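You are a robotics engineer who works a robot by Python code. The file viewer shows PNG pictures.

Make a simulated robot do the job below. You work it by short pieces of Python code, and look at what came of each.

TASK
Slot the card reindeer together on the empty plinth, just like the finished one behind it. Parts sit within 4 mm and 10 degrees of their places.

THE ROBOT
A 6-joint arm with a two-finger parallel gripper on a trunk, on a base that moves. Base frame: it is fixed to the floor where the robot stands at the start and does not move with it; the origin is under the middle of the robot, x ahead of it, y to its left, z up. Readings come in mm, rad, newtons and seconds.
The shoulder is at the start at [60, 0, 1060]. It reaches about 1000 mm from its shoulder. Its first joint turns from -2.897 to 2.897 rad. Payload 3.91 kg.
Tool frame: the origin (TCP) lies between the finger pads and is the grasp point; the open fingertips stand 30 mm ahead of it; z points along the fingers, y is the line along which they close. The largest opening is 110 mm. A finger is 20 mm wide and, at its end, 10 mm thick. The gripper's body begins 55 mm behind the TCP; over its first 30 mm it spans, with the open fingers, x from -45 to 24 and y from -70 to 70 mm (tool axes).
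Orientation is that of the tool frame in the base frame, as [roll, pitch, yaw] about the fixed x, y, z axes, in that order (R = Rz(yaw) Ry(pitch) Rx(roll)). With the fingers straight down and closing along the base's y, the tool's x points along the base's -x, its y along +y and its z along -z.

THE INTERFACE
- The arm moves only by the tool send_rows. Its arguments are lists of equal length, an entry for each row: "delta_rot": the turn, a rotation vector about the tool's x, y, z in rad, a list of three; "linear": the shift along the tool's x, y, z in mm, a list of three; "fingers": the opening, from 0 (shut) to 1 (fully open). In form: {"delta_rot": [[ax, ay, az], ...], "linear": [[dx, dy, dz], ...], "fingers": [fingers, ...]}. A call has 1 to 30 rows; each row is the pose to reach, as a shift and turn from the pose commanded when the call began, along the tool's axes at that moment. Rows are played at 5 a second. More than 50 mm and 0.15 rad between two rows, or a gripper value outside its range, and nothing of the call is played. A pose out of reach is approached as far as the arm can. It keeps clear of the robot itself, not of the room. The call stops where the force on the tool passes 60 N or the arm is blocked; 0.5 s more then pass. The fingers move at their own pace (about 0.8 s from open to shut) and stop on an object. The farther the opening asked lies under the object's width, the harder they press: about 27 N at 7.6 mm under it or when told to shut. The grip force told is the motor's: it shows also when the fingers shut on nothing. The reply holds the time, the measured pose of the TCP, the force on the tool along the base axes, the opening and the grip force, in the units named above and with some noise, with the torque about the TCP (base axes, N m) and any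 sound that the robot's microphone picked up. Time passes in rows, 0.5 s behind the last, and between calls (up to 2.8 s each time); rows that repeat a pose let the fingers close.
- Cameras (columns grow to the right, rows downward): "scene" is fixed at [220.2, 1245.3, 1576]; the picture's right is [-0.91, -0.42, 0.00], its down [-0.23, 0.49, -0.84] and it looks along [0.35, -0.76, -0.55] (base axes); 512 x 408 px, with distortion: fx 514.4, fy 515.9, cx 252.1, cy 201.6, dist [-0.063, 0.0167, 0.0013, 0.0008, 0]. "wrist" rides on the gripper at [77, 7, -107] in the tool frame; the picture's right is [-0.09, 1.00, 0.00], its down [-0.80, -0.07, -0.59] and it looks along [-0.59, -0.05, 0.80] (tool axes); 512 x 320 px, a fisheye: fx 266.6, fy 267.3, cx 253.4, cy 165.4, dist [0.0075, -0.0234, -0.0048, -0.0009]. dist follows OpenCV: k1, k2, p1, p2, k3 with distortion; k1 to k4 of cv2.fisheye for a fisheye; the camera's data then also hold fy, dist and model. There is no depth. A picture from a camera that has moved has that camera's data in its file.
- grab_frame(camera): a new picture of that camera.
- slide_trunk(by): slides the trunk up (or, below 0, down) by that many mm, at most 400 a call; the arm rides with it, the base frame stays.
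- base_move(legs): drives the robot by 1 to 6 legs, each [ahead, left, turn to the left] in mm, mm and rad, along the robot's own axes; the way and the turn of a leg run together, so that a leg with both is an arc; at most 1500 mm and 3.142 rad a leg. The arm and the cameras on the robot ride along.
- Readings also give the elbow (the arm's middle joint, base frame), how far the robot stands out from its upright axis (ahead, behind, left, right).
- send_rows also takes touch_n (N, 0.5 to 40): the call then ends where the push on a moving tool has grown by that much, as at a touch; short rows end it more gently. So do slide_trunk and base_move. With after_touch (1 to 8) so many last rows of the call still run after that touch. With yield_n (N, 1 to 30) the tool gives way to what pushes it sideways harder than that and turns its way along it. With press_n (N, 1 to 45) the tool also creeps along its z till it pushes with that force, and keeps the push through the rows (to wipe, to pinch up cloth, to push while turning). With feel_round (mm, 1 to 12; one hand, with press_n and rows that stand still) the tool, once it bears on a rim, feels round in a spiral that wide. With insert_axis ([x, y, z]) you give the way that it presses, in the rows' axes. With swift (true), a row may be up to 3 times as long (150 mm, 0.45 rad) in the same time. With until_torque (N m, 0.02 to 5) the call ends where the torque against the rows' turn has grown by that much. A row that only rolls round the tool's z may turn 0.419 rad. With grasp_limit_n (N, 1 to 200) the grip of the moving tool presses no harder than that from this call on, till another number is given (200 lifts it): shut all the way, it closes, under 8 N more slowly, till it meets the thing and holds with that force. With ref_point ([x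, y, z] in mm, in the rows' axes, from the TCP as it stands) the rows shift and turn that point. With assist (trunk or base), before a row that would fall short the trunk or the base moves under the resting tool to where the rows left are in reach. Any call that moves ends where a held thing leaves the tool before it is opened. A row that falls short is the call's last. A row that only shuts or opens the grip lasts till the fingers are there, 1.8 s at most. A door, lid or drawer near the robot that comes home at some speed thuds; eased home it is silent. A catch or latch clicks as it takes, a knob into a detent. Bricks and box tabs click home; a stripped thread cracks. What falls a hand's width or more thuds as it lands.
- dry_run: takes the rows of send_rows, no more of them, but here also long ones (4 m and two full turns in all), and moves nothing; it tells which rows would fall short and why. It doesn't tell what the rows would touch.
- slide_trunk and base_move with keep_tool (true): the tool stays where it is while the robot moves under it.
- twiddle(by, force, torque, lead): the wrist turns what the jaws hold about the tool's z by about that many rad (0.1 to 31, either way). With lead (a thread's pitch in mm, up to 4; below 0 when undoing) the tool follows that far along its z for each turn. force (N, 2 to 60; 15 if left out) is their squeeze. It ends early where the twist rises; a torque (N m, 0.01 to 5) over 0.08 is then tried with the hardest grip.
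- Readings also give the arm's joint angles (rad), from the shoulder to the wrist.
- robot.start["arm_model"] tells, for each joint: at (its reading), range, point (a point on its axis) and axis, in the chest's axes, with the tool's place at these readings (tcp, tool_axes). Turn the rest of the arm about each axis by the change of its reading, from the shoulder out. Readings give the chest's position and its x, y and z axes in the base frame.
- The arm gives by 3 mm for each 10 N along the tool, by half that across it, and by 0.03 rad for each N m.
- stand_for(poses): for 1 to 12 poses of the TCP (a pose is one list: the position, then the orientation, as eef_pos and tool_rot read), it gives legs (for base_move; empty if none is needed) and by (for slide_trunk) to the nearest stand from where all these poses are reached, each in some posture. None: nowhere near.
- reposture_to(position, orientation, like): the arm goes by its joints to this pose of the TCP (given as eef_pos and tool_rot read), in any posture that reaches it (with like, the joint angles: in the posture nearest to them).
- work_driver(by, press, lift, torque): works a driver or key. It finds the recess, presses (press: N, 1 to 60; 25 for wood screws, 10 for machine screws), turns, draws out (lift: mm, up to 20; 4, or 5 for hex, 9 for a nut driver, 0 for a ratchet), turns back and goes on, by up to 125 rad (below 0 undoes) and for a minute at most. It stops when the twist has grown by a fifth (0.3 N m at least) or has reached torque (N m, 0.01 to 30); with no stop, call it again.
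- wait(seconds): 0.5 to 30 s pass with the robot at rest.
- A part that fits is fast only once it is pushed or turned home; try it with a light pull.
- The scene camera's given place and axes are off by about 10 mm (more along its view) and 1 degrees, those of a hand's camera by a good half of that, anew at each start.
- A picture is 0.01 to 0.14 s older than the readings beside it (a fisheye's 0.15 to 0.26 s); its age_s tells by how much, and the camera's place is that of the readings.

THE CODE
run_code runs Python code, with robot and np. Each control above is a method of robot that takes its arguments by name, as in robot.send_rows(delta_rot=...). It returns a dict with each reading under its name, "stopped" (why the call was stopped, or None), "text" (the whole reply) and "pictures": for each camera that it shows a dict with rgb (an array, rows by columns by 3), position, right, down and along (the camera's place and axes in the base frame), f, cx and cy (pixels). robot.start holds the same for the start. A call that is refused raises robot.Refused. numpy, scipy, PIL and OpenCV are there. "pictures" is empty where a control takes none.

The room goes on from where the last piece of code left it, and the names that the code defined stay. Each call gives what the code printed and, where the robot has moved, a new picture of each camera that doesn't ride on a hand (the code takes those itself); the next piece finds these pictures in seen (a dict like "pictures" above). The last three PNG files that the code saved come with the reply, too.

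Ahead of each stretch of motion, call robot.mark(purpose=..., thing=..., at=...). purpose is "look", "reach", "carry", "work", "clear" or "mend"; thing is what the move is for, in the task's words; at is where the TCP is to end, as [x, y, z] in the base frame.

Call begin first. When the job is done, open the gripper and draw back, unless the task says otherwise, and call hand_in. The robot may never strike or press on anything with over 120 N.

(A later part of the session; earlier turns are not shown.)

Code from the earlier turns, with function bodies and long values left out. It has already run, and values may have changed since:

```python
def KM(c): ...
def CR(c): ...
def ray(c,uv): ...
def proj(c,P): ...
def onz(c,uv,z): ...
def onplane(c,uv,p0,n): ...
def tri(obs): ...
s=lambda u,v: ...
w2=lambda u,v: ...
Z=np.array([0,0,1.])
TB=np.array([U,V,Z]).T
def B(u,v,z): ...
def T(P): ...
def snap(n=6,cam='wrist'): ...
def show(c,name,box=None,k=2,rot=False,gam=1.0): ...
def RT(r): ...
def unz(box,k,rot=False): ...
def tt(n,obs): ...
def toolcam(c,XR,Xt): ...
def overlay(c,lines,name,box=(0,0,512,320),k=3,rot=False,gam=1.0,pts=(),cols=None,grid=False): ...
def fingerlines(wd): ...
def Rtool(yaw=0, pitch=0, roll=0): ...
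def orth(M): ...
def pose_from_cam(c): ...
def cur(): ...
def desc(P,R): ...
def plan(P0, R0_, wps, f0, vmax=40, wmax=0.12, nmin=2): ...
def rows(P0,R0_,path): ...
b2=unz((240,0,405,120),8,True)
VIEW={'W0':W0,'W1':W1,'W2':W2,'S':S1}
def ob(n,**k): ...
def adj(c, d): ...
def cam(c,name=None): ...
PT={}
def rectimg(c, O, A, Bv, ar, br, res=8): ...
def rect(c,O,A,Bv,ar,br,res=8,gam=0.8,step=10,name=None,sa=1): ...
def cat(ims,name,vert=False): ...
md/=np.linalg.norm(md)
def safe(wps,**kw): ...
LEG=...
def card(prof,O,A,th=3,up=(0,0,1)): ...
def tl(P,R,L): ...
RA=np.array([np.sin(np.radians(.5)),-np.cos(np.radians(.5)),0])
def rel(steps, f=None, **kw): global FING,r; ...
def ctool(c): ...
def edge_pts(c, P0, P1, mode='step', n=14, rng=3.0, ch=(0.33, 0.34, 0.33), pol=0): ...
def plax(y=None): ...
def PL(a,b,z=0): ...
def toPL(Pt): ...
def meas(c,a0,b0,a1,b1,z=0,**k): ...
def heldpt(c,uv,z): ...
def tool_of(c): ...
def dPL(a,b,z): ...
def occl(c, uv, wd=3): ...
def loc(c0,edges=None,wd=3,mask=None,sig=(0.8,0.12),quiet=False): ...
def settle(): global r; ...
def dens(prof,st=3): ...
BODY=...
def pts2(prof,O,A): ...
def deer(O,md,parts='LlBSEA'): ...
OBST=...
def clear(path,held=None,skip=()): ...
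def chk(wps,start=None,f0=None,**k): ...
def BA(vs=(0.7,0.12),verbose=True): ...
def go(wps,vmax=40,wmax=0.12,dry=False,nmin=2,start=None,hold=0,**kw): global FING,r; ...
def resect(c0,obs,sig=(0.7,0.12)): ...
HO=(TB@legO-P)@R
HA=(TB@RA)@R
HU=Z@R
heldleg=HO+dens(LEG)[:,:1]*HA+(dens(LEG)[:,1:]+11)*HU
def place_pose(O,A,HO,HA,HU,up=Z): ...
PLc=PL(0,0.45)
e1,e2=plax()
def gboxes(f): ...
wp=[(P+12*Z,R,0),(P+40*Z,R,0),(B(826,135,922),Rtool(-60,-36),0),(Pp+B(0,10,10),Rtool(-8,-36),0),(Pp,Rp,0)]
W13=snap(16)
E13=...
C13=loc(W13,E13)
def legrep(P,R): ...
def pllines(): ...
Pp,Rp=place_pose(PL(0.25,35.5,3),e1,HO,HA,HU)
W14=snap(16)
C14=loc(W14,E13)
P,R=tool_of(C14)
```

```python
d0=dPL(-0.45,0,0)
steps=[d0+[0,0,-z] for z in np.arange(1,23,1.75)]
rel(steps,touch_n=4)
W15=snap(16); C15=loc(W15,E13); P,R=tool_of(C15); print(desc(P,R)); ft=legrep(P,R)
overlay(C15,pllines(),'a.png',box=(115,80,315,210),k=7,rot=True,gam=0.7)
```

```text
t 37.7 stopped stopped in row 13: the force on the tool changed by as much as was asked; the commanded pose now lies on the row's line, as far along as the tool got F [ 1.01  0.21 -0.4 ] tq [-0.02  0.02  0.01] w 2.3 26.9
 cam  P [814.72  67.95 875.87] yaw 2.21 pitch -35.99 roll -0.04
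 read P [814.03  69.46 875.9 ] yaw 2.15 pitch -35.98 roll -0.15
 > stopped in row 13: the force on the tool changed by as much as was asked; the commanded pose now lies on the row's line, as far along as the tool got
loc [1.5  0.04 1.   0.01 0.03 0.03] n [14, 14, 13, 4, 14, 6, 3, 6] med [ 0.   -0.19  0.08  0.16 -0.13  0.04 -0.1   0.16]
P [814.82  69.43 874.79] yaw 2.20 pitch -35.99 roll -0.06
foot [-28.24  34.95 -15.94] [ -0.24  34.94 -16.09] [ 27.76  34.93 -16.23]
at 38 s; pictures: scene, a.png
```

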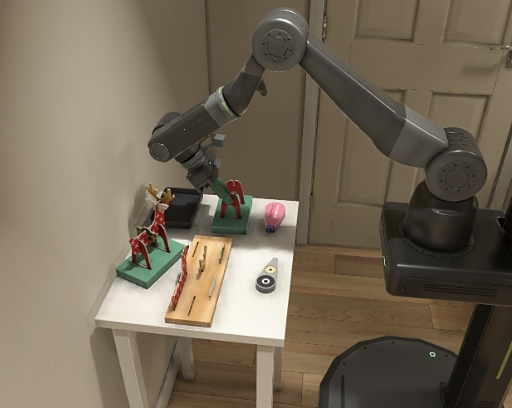

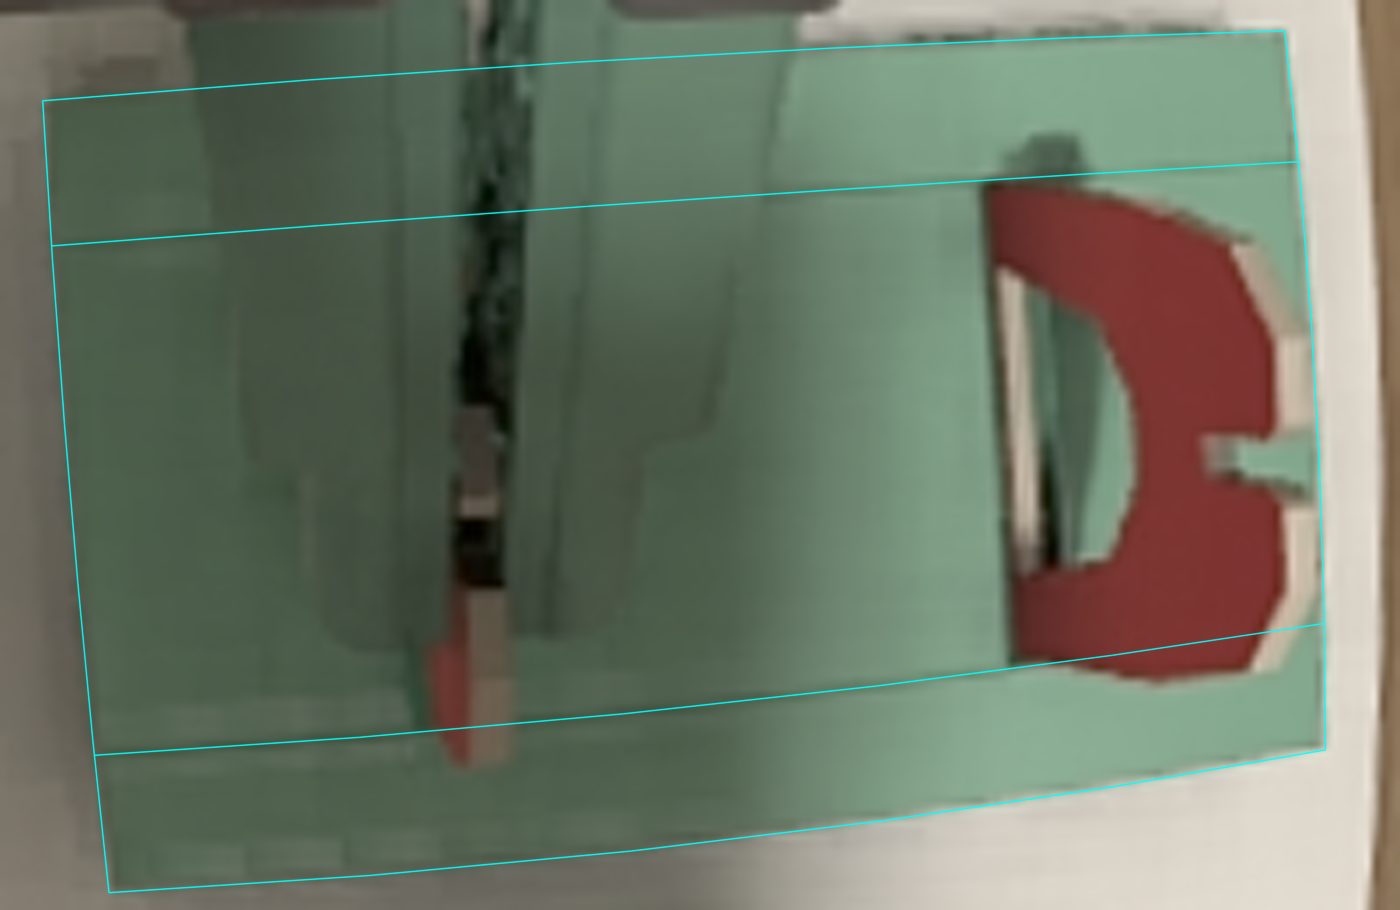

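```python
dr=T(R[:,2])
robot.mark(purpose='clear',thing='second leg piece',at=(P-42*R[:,2]+8*Z).tolist())
rel([(0,0,0)],f=26)
W16=snap(8)
rel([-8*dr,-22*dr+[0,0,3],-36*dr+[0,0,6],-42*dr+[0,0,8],-42*dr+[0,0,8]])
W17=snap(16); C17=loc(W17,E13,wd=26); P,R=tool_of(C17); print(desc(P,R),toPL(T(C17['position'])))
overlay(C17,pllines()+card(LEG[1:-2],PL(0,35,-4),e1),'a.png',box=(135,70,315,210),k=7,rot=True,gam=0.7)
show(W16,'b.png',box=(115,80,315,210),k=5,rot=True,gam=0.7)
```

```text
t 38.5 stopped None F [0.66 0.11 0.1 ] tq [-0.    0.02  0.  ] w 25.5 0.0
 cam  P [813.77  68.8  875.87] yaw 2.18 pitch -35.96 roll -0.10
 read P [813.51  70.15 875.1 ] yaw 2.15 pitch -35.98 roll -0.15
 > mean force: [0.54, -0.31, 0.48]
t 39.9 stopped None F [0.44 0.07 0.3 ] tq [ 0.03 -0.01  0.01] w 25.5 0.1
 cam  P [838.15  70.01 918.06] yaw 2.23 pitch -36.05 roll -0.12
 read P [839.09  68.8  919.  ] yaw 2.15 pitch -35.98 roll -0.15
loc [ 0.19  1.65  1.43 -0.04  0.    0.02] n [5, 13, 7, 14, 14, 6, 6] med [ 0.18 -0.01 -0.1   0.09 -0.1  -0.    0.04]
P [839.87  70.08 916.65] yaw 2.22 pitch -36.03 roll -0.13 [ 41.11  44.07 248.71]
at 40 s; pictures: scene, a.png, b.png
```

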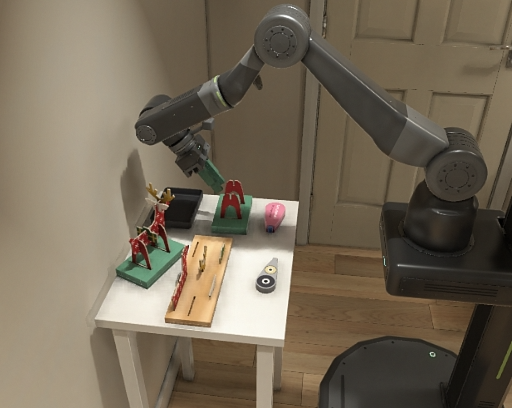

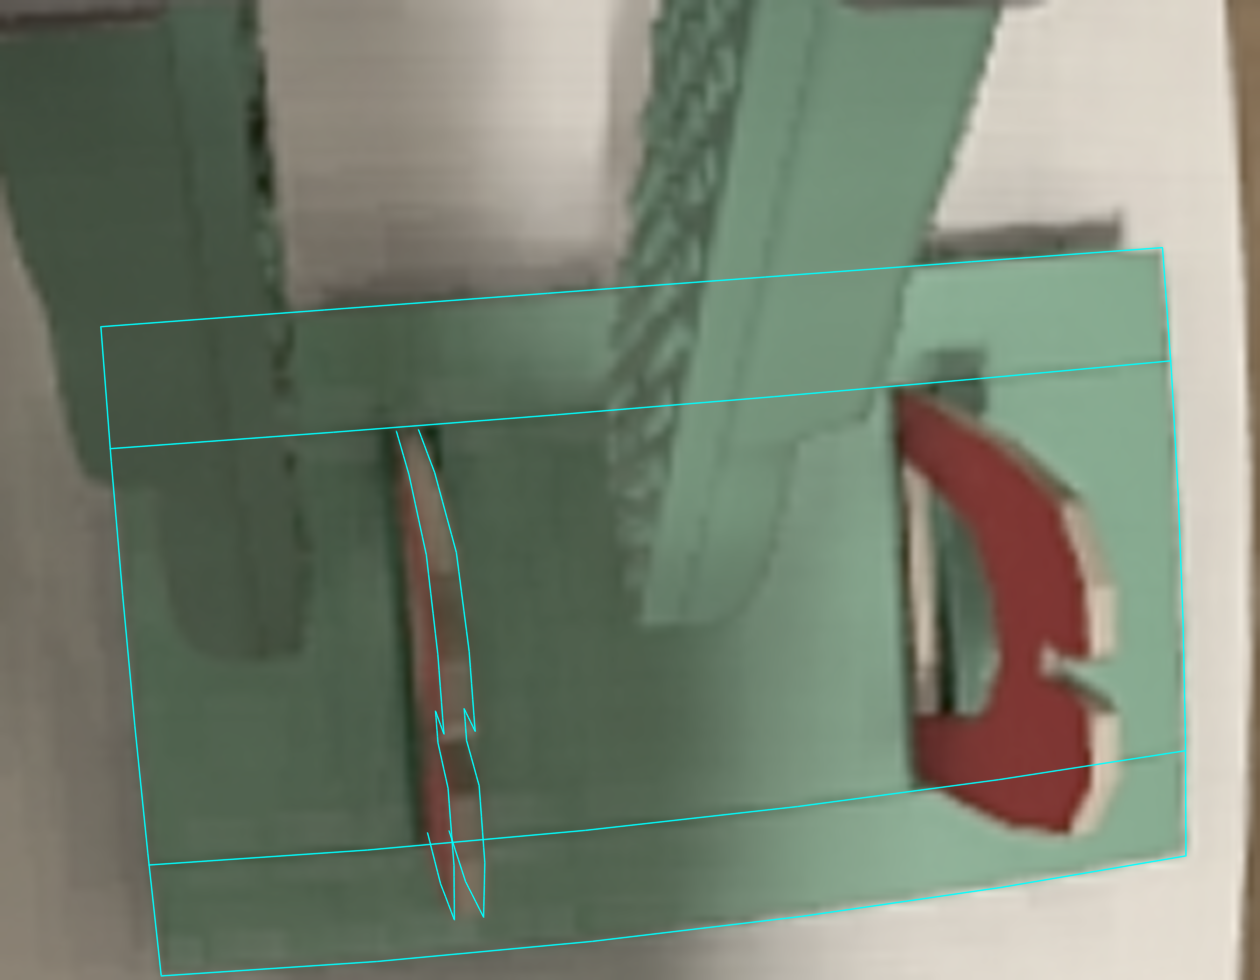

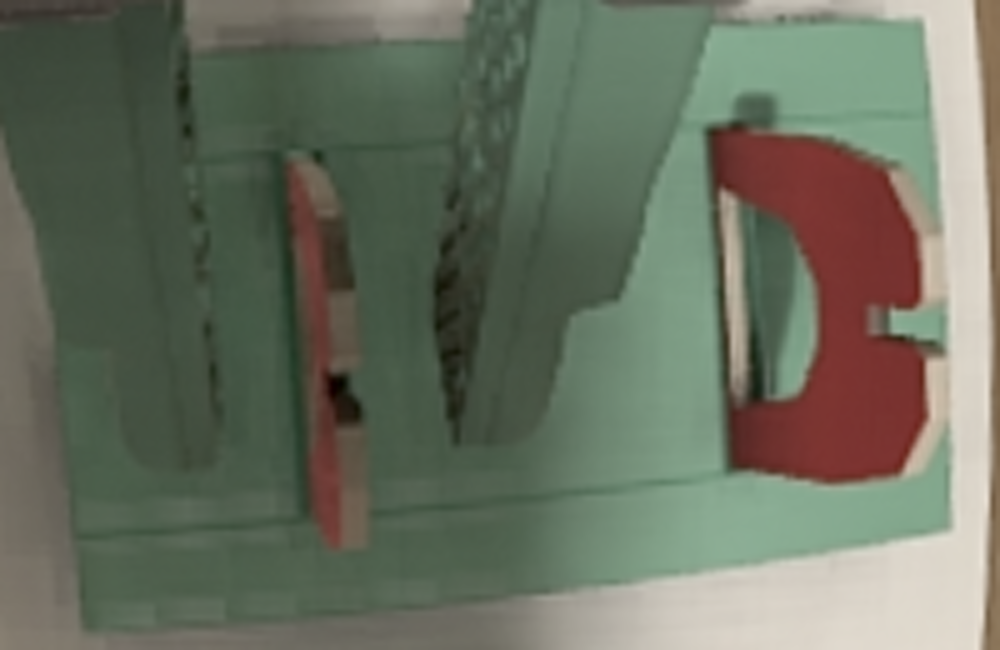

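```python
a17=unz((135,70,315,210),7,True); a15=unz((115,80,315,210),7,True); a13=unz((125,80,315,210),7,True); b16=unz((115,80,315,210),5,True)
zt=PLc[2]+73
def ptop(c,uv,z=73): return toPL(T(onz(c,uv,PLc[2]+z)))
print('front',[ptop(C17,a17(*x)) for x in[(1100,587),(1102,660),(1104,713),(1104,772)]])
print('front',[ptop(C15,a15(*x)) for x in[(1295,336),(1296,428),(1301,501),(1302,595)]])
print('front',[ptop(C13,a13(*x)) for x in[(1190,347),(1194,426),(1198,495),(1201,573)]])
print('rear',[ptop(C17,a17(*x)) for x in[(455,660),(460,740),(463,793),(468,868)]])
C16=loc(W16,E13,wd=26)
print('rear',[ptop(C16,b16(*x)) for x in[(341,292),(345,371),(349,423)]])
print('front',[ptop(C16,b16(*x)) for x in[(932,237),(934,303),(937,355)]])
print('tri',toPL(T(tri([(C17,a17(1100,587)),(C15,a15(1295,336)),(C13,a13(1190,347))])[0])),toPL(T(tri([(C17,a17(1104,713)),(C15,a15(1301,501)),(C13,a13(1198,495))])[0])))
print('tri rear',toPL(T(tri([(C17,a17(463,793)),(C16,b16(349,423))])[0])))
```

```text
front [array([ 10.18, -30.74,  73.  ]), array([  2.65, -30.68,  73.  ]), array([ -2.91, -30.75,  73.  ]), array([ -9.14, -30.62,  73.  ])]
front [array([ 10.38, -31.21,  73.  ]), array([  3.09, -30.79,  73.  ]), array([ -2.78, -30.96,  73.  ]), array([-10.37, -30.77,  73.  ])]
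front [array([  9.77, -30.49,  73.  ]), array([  2.61, -30.37,  73.  ]), array([ -3.68, -30.38,  73.  ]), array([-10.83, -30.33,  73.  ])]
rear [array([ 9.75, 34.87, 73.  ]), array([ 1.92, 34.96, 73.  ]), array([-3.35, 35.06, 73.  ]), array([-10.94,  35.12,  73.  ])]
loc [ 1.38  0.32  1.59  0.    0.04 -0.03] n [14, 7, 13, 14, 6, 6] med [-0.12 -0.21  0.13  0.   -0.08  0.43]
rear [array([ 9.61, 35.21, 73.  ]), array([ 1.67, 35.4 , 73.  ]), array([-3.62, 35.38, 73.  ])]
front [array([  9.99, -31.08,  73.  ]), array([  2.67, -30.83,  73.  ]), array([ -3.16, -30.91,  73.  ])]
tri [ 10.16 -30.5   73.63] [ -3.35 -31.35  71.67]
tri rear [-4.07 35.03 70.03]
at 40 s; pictures: none, as the robot has not moved
```

```python
OBST['new']=np.vstack(list(deer(PLc-Z,-plax()[1],'Ll').values()))
mc=(PT['mp_fl']+PT['mp_br']+PT['mp_fr']+PT['mp_bl'])/4
OBST['model']=np.vstack(list(deer(mc,md).values()))
wp=[(B(815,150,945),Rtool(-25,-20),25.5),(B(820,290,935),Rtool(-75,-3),25.5),(B(858,342,915),Rtool(-89.5,0),25.5),(B(860.8,342,885),Rtool(-89.5,0),25.5)]
chk(wp,start=(P,R))
robot.mark(purpose='reach',thing='body piece',at=B(860.8,342,830.5).tolist())
go(wp,start=(P,R),hold=2)
W18=snap(20); VIEW['W18']=W18; show(W18,'w.png',k=3,rot=True,gam=0.8)
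```

```text
clear: wall-palm 13.8@0, model-palm 18.6@19, body-fing 23.6@42, new-fing 25.5@1 of 48
t 44.5 rows 19 stopped None F [ 0.69  0.2  -0.1 ] tq [-0.02  0.02  0.  ] w 25.5 0.1
 aim  P [860.8 342.  885. ] yaw -89.50 pitch -0.00 roll -0.00
 cam  P [858.92 342.36 887.28] yaw -89.47 pitch 0.02 roll 0.43
 read P [860.35 341.82 887.1 ] yaw -89.59 pitch -0.11 roll 0.21
at 45 s; pictures: scene, w.png
```

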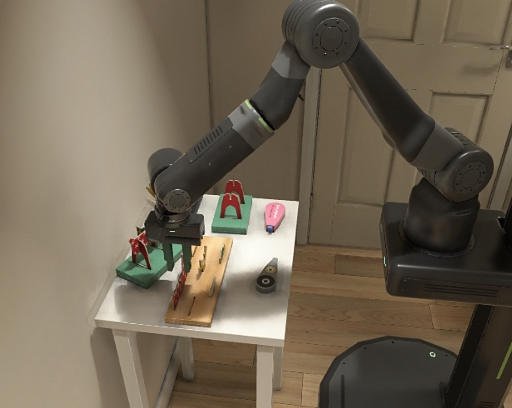

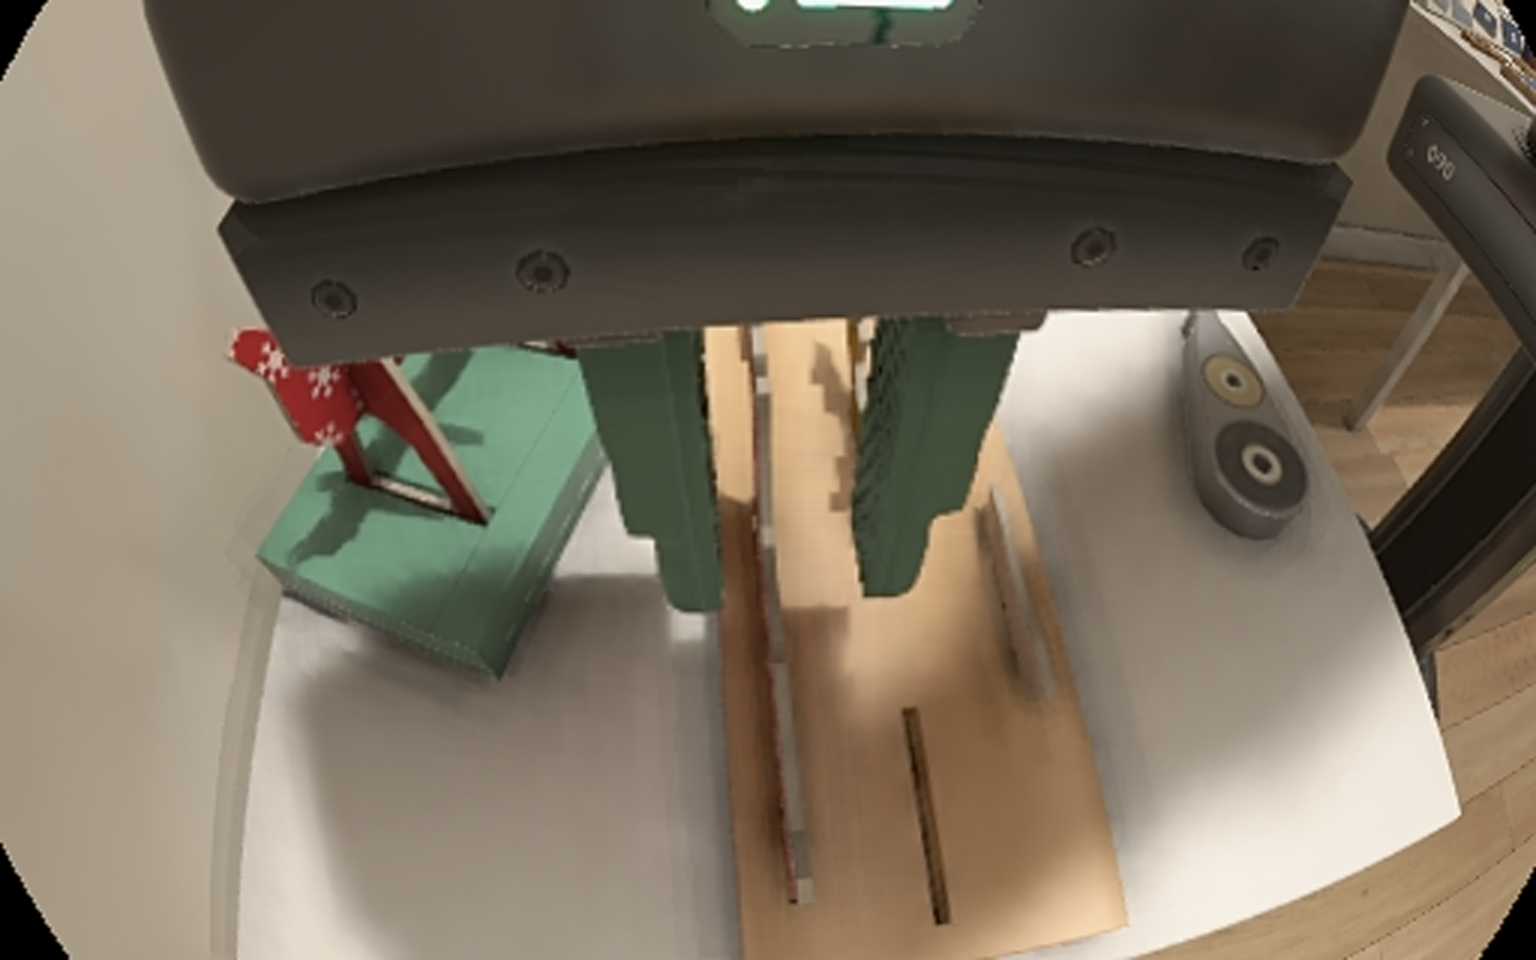

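```python
C18=cam('W18'); pts=[TB@PT[n] for n in PT if n[:2] in('rk','mp','tb','ta','pl')]
overlay(C18,card(BODY,(860.8,343.6,740.3),RA),'a.png',box=(125,0,285,220),k=6,rot=True,gam=0.7,pts=pts)
overlay(C18,[],'b.png',box=(10,30,130,220),k=6,rot=True,gam=0.8,pts=pts)
overlay(C18,[],'c.png',box=(305,80,445,220),k=7,rot=True,gam=0.8,pts=pts)
```

```text
at 45 s; pictures: a.png, b.png, c.png
```

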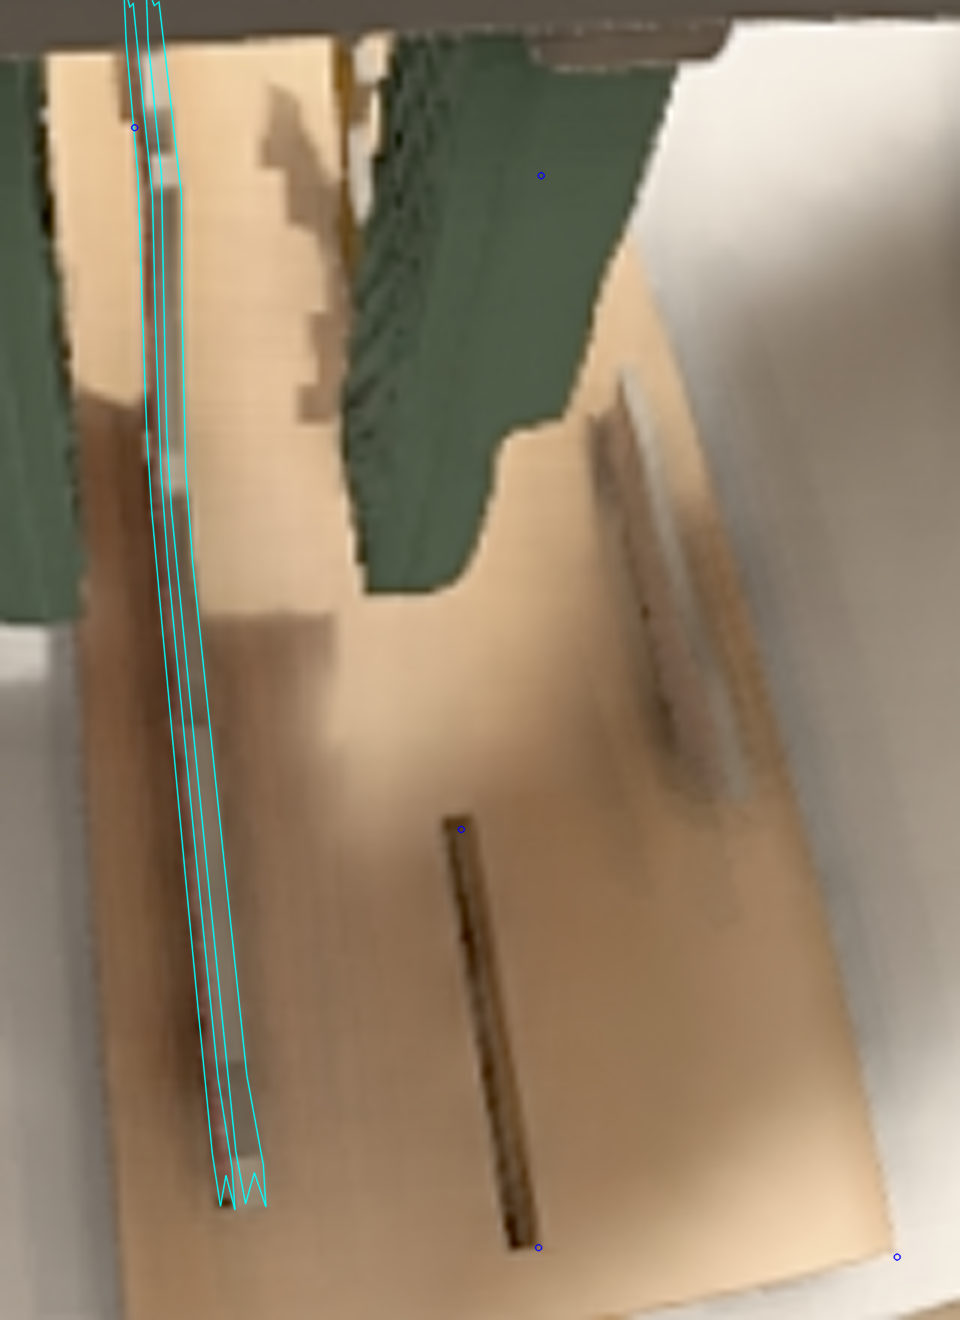

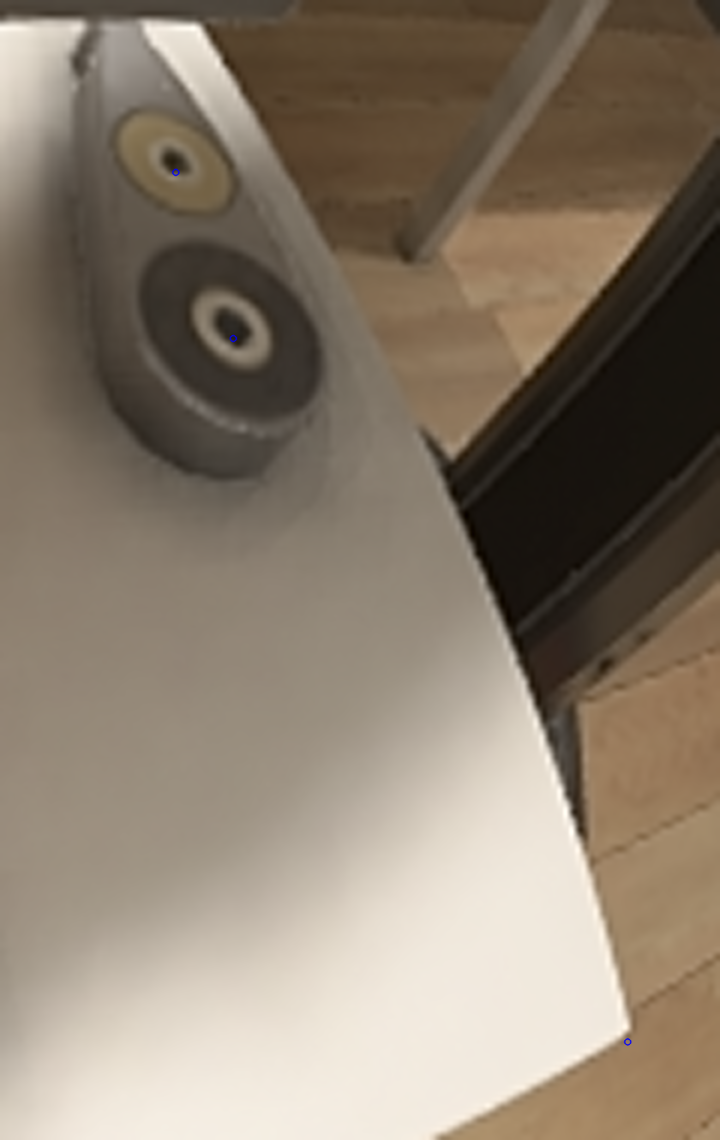

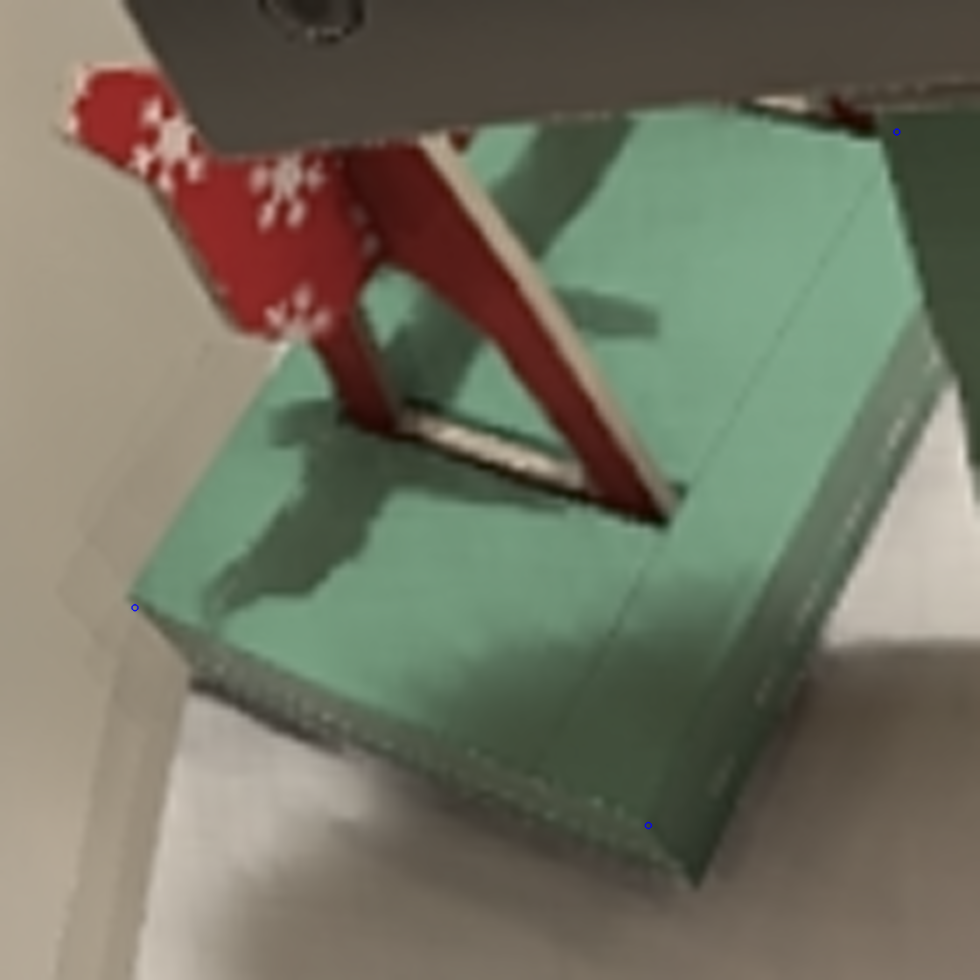

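```python
VIEW['W13']=W13; c_=cam('W13')
overlay(c_,[],'a.png',box=(320,0,512,140),k=7,rot=True,gam=0.8,pts=pts)
overlay(c_,[],'b.png',box=(400,215,512,320),k=8,rot=True,gam=0.8,pts=pts)
overlay(c_,[],'c.png',box=(120,0,320,210),k=6,rot=True,gam=0.7,pts=pts)
```

```text
at 45 s; pictures: a.png, b.png, c.png
```

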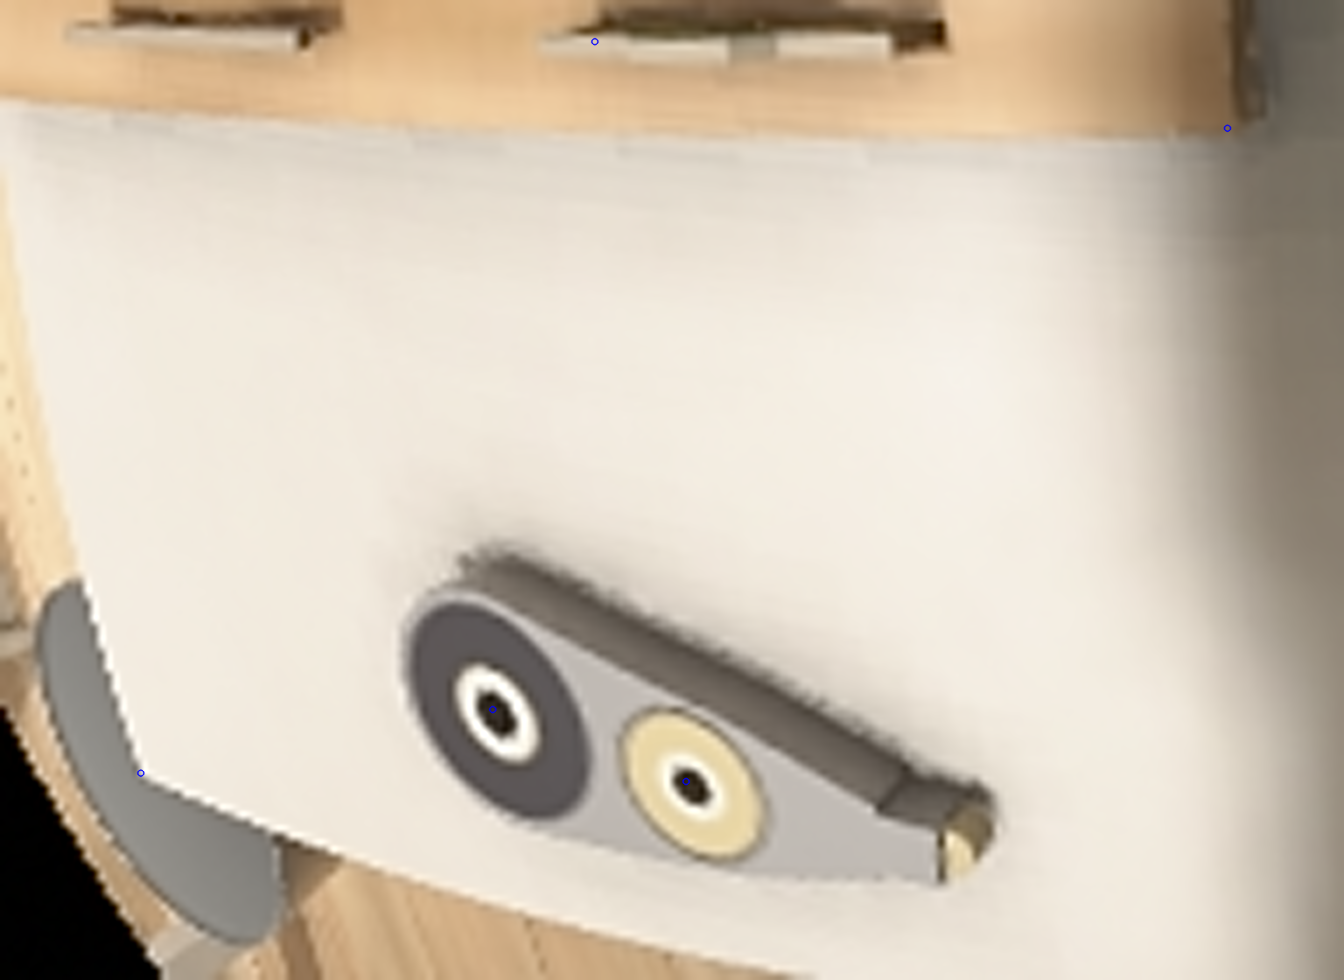

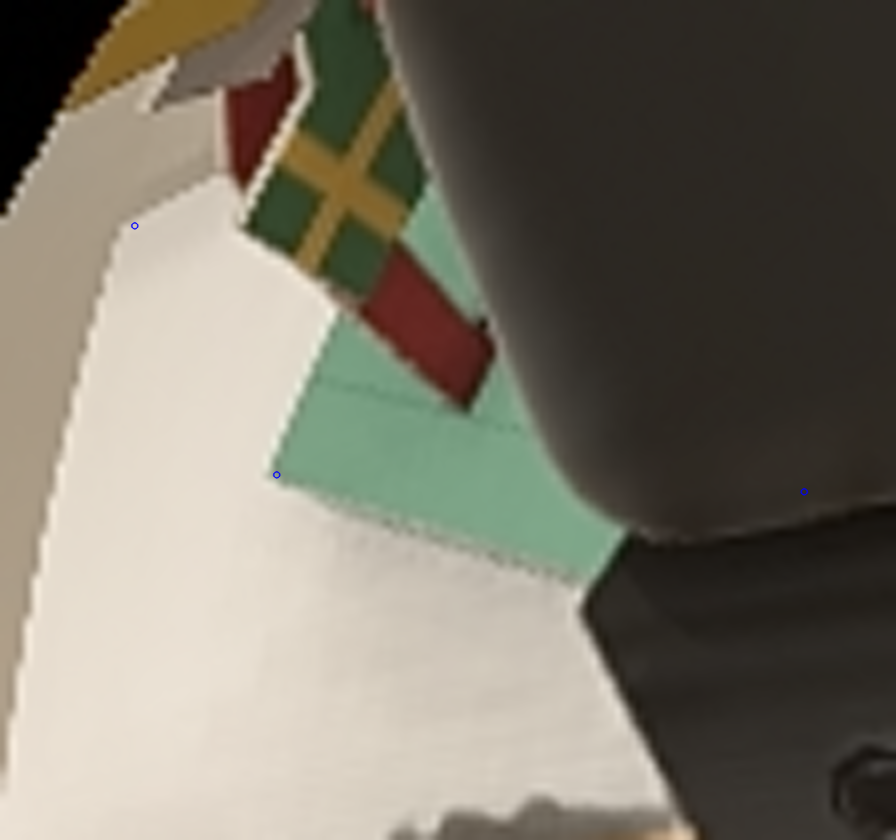

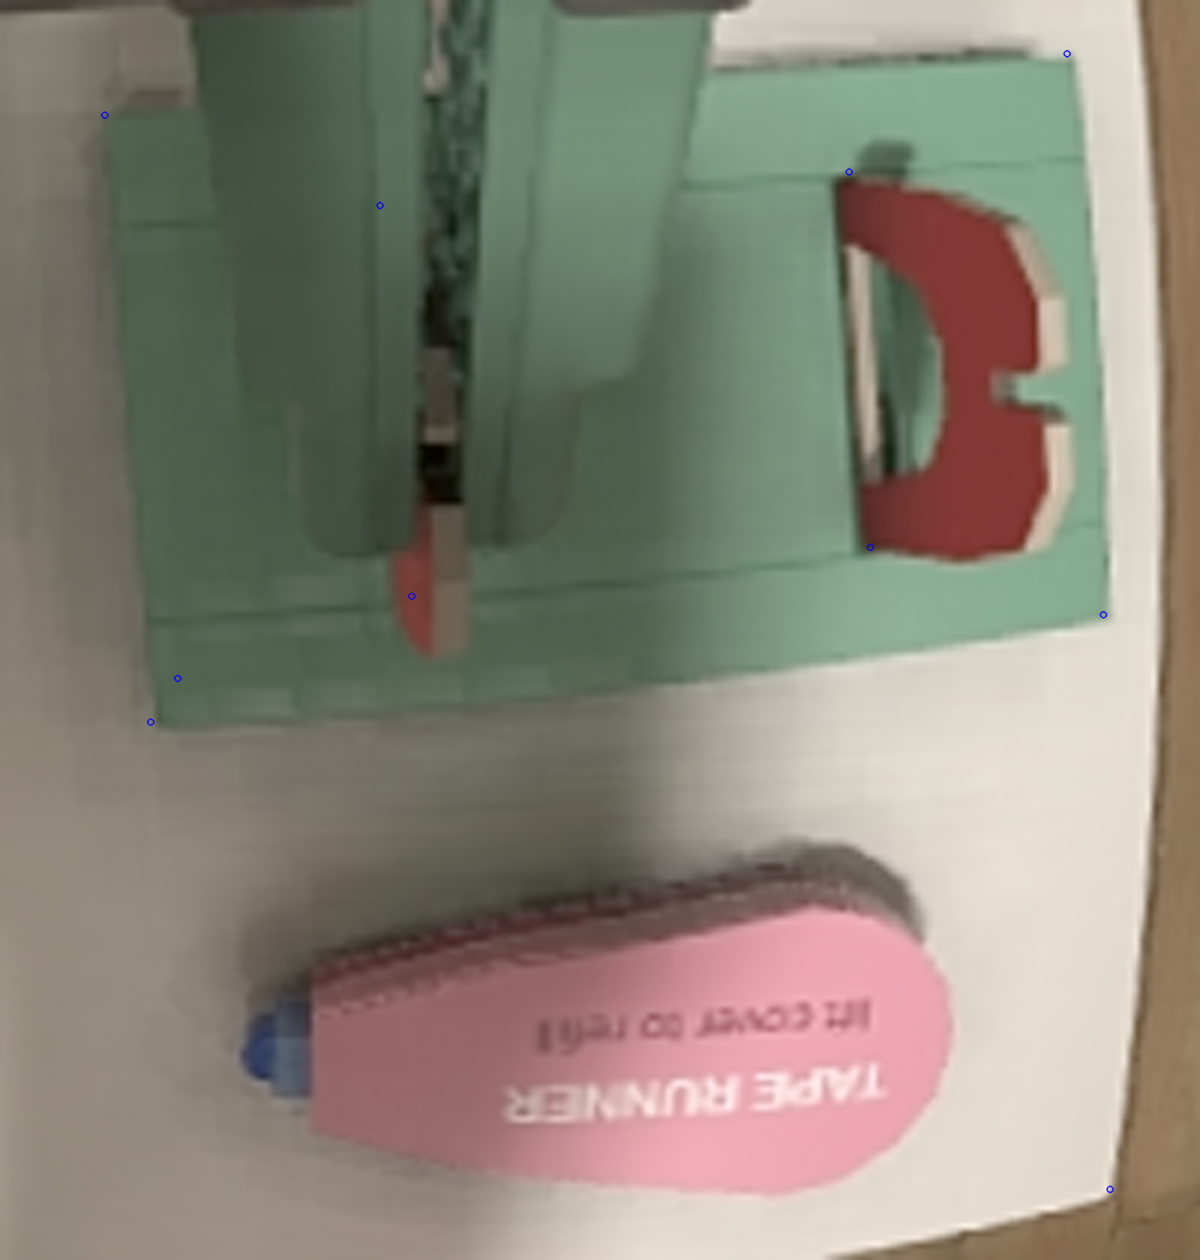

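```python
a18=unz((125,0,285,220),6,True); b18=unz((10,30,130,220),6,True); c18=unz((305,80,445,220),7,True)
ob('rk_fl',W18=a18(895,1249)); ob('tape1',W18=b18(232,328)); ob('tape2',W18=b18(175,162)); ob('tb_c2',W18=b18(630,1030)); ob('mp_bl',W18=c18(127,597))
ob('rk_l2l',W18=a18(535,1243)); ob('rk_l2r',W18=a18(467,821))
d13=unz((320,0,512,140),7,True); e13=unz((400,215,512,320),8,True); f13=unz((120,0,320,210),6,True)
ob('tape1',W13=d13(497,714)); ob('tape2',W13=d13(692,786)); ob('tb_c2',W13=d13(141,778)); ob('rk_fr',W13=d13(1234,133)); ob('mp_fl',W13=e13(270,478)); ob('tb_c3',W13=e13(124,226))
ob('pl_bl',W13=f13(104,118)); ob('pl_br',W13=f13(1073,58)); ob('pl_fr',W13=f13(1110,619)); ob('pl_fl',W13=f13(156,729)); ob('tb_c1',W13=f13(1113,1195))
BA()
C18=cam('W18'); P,R=tool_of(C18); print(desc(P,R))
```

```text
x [ 2.85 -0.88  0.25 -0.65 -0.15  0.03] sd [0.45 0.44 1.03 0.17 0.14 0.19] 
s [-4.57  6.08 -8.67 -1.33 -1.2  -0.14]
fingers [-0.02 -0.6   1.05  0.28 -1.07 -0.37 -0.98  1.86 -1.27 -0.55  1.1  -0.62]
W0 [ 0.08  0.37 -0.22 -0.19 -0.03 -0.04] rms 0.25
W1 [ 0.2   0.3   0.34 -0.01  0.04  0.07] rms 0.22
W2 [ 0.83 -0.39 -2.49 -0.23 -0.11  0.03] rms 0.20
S None rms 0.39
W3 [ 0.01  0.36  0.1  -0.02 -0.01 -0.05] rms 0.21
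W7 [ 0.03 -0.03 -0.38 -0.04  0.08 -0.06] rms 0.17
W10 [-0.01  0.78 -0.59 -0.04 -0.01 -0.02] rms 0.13
W18 [-0.2  -0.7   0.38  0.07 -0.04  0.04] rms 0.19
W13 [0.52 0.41 0.4  0.05 0.   0.07] rms 0.18
rk_fl [778.17 422.73 793.85] W0(0.3,-0.3) W1(0.3,0.6) W2(-0.3,0.1) S(-0.6,-0.2) W3(-0.0,0.1) W18(-0.3,-0.1)
rk_fr [780.36 144.23 793.81] W1(-0.4,0.2) W2(-0.1,0.2) S(-0.0,-0.0) W7(-0.0,0.1) W10(-0.3,-0.0) W13(0.3,-0.1)
rk_br [875.53 144.24 793.89] W1(0.3,0.1) W2(-0.2,-0.1) W7(0.0,0.0)
rk_l1l [860.6  227.32 793.94] W0(-0.3,-0.4) W1(0.3,0.0) W2(-0.1,-0.1) S(-0.2,0.7) W7(-0.2,0.1)
rk_l1r [860.59 170.82 793.88] W1(-0.3,-0.1) W2(0.1,-0.1) S(0.1,-0.1) W7(0.4,0.1) W10(0.1,0.1)
rk_l2r [825.43 355.47 793.94] W0(-0.4,-0.1) W1(-0.0,-0.4) W2(0.6,-0.3) S(0.2,-1.3) W18(0.4,0.1)
rk_l2l [824.53 411.71 793.95] W0(-0.1,-0.4) W2(-0.1,-0.3) S(0.2,0.7) W3(0.5,-0.3) W18(-0.1,0.2)
nose [860.02 260.61 850.14] W0(-0.0,0.1) W1(-0.3,-0.1) W2(0.2,0.0)
eye [858.65 282.18 857.55] W0(0.0,-0.4) W1(-0.0,0.1) W2(-0.0,0.1)
fl1 [859.12 297.28 854.04] W0(-0.2,0.1) W1(0.1,-0.2) W2(0.0,0.1)
fl2 [864.81 308.5  832.01] W1(-0.5,0.0) W2(0.3,-0.0)
fl3 [858.52 296.82 821.99] W1(0.0,-0.0) W2(-0.0,0.0)
fl4 [861.45 317.3  818.58] W1(0.4,-0.0) W2(-0.3,0.0)
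fl5 [861.28 328.07 803.28] W1(-0.3,0.0) W2(0.2,-0.0)
fl6 [857.65 366.28 806.82] W1(-0.0,0.0) W2(0.0,-0.0)
rk_sadl [791.83 243.09 793.89] W0(-0.1,0.1) W1(0.2,-0.3) W2(-0.1,0.2)
pl_fl [751.52 106.55 799.95] W1(-0.1,0.1) W2(0.4,0.0) S(-0.2,-0.8) W7(-0.2,-0.3) W13(0.1,0.1)
pl_fr [757.64 -43.51 799.91] W0(0.3,0.5) W1(-0.2,-0.1) W2(-0.0,-0.3) S(0.4,-0.1) W7(-0.1,0.1) W13(0.2,0.0)
pl_br [847.11 -39.75 799.93] W1(-0.0,0.0) W2(-0.1,-0.3) S(-0.2,0.4) W7(-0.0,0.0) W13(0.0,0.1)
pl_bl [840.81 109.93 799.95] W1(0.3,0.1) W2(0.4,-0.2) S(-0.2,-0.7) W7(-0.0,0.0) W13(-0.4,-0.1)
pl_sRf [772.19  -2.64 799.9 ] W0(-0.1,-0.1) W1(-0.2,0.0) W2(-0.1,0.0) S(-0.4,0.3) W7(0.1,0.0)
pl_sRb [829.1   -0.96 799.91] W1(0.0,-0.1) W2(0.0,0.1) S(-0.1,0.1)
pl_sLf [769.26  67.44 799.94] W1(0.3,-0.2) W2(0.1,0.1) S(-0.0,0.3) W7(-0.2,-0.0)
pl_sLb [826.15  70.   799.91] W2(0.0,0.0) S(0.2,-0.0) W7(-0.0,-0.0)
tb_plfl [752.36 104.87 776.77] W1(0.3,0.0) W2(-0.2,0.0)
tb_c1 [630.47 -67.68 776.78] W0(0.1,-0.4) W1(-0.1,0.1) S(-0.1,-0.3) W13(-0.1,0.1)
tb_c2 [626.53 431.75 776.75] W0(0.1,0.3) S(0.0,0.1) W3(-0.1,0.4) W18(-0.1,-0.3) W13(-0.0,-0.0)
tape1 [680.95 286.3  793.44] W0(-0.4,0.0) W1(0.0,0.3) S(0.4,0.3) W3(-0.0,-0.0) W10(-0.1,0.1) W18(-0.0,-0.1) W13(0.1,-0.1)
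tape2 [674.83 246.9  793.57] W0(-0.0,0.1) W1(-0.2,0.0) S(0.1,0.2) W3(-0.1,-0.0) W10(0.0,0.1) W18(0.1,-0.1) W13(0.2,-0.1)
mp_fl [940.68 333.38 799.9 ] W1(0.3,0.4) W2(0.2,-0.1) S(-0.6,-0.8) W3(-0.3,0.1) W7(0.1,0.1) W13(-0.3,0.1)
mp_br [969.05 161.75 799.9 ] W1(0.1,0.0) W2(0.0,0.2) W10(-0.1,0.1)
mp_fr [886.6  193.93 799.85] W1(0.1,-0.2) W2(-0.6,0.3) S(0.2,0.2) W7(0.6,0.2)
mp_bl [1023.52  301.3   799.9 ] W2(-0.1,0.4) S(-0.0,0.2) W3(0.0,0.0) W18(-0.2,-0.1)
mp_legf [916.69 224.41 799.9 ] W1(-0.2,-0.2) W2(-0.3,-0.1) S(0.5,0.1) W7(0.3,0.0) W10(0.2,-0.2)
m_tail [975.47 303.04 892.01] W0(0.2,0.1) W2(0.0,-0.1) S(0.2,-0.1) W7(-0.1,-0.0)
m_nose [922.91 169.74 908.52] W0(0.1,-0.0) W2(-0.0,-0.0) W10(0.0,0.0)
m_antN [909.15 203.74 964.88] W0(0.1,0.5) W7(-0.0,-0.2)
m_antO [900.11 211.27 949.39] W0(0.1,0.4) W7(-0.1,-0.2)
tb_c3 [1025.29  433.96  776.8 ] W3(0.0,-0.1) S(-0.0,0.3) W13(-0.4,-0.1)
P [858.7  342.79 886.5 ] yaw -89.50 pitch -0.02 roll 0.44
at 45 s; pictures: none, as the robot has not moved
```

```python
ZR=793.88; C2=cam('W2')
for n,x,z in[('tail',(251,1157),ZR+41.3),('tailroot',(235,1062),ZR+30.3),('saddle slot',(198,726),ZR+29.8),('headback',(166,186),ZR+76),('ear slot',(163,155),ZR+76),('ear slot2',(159,109),ZR+76),('groove',(226,1207),ZR)]:
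    print(n,T(onz(C18,a18(*x),z)))
print('foot',[T(onz(C2,b2(*x),ZR)) for x in[(305,502),(640,500),(930,487)]])
rect(C2,(859.6,343,0),RA,Z,(-65,95),(785,880),9,name='b.png',step=5)
mc=(PT['mp_fl']+PT['mp_br']+PT['mp_fr']+PT['mp_bl'])/4; md=(PT['mp_fr']-PT['mp_fl']+PT['mp_br']-PT['mp_bl']); md[2]=0; md/=np.linalg.norm(md); mn=np.array([-md[1],md[0],0])
rect(C2,mc-1.5*mn,md,Z,(-65,95),(35,135),9,name='c.png',step=5)
overlay(C18,[],'a.png',box=(235,10,275,220),k=8,rot=True,gam=0.6)
```

```text
tail [859.76 401.48 835.18]
tailroot [859.83 389.82 824.18]
saddle slot [860.36 350.9  823.68]
headback [860.83 311.01 869.88]
ear slot [860.82 306.67 869.88]
ear slot2 [860.76 299.93 869.88]
groove [861.   402.59 793.88]
foot [array([858.48, 402.67, 793.88]), array([859.19, 346.47, 793.88]), array([859.72, 300.98, 793.88])]
at 45 s; pictures: b.png, c.png, a.png
```

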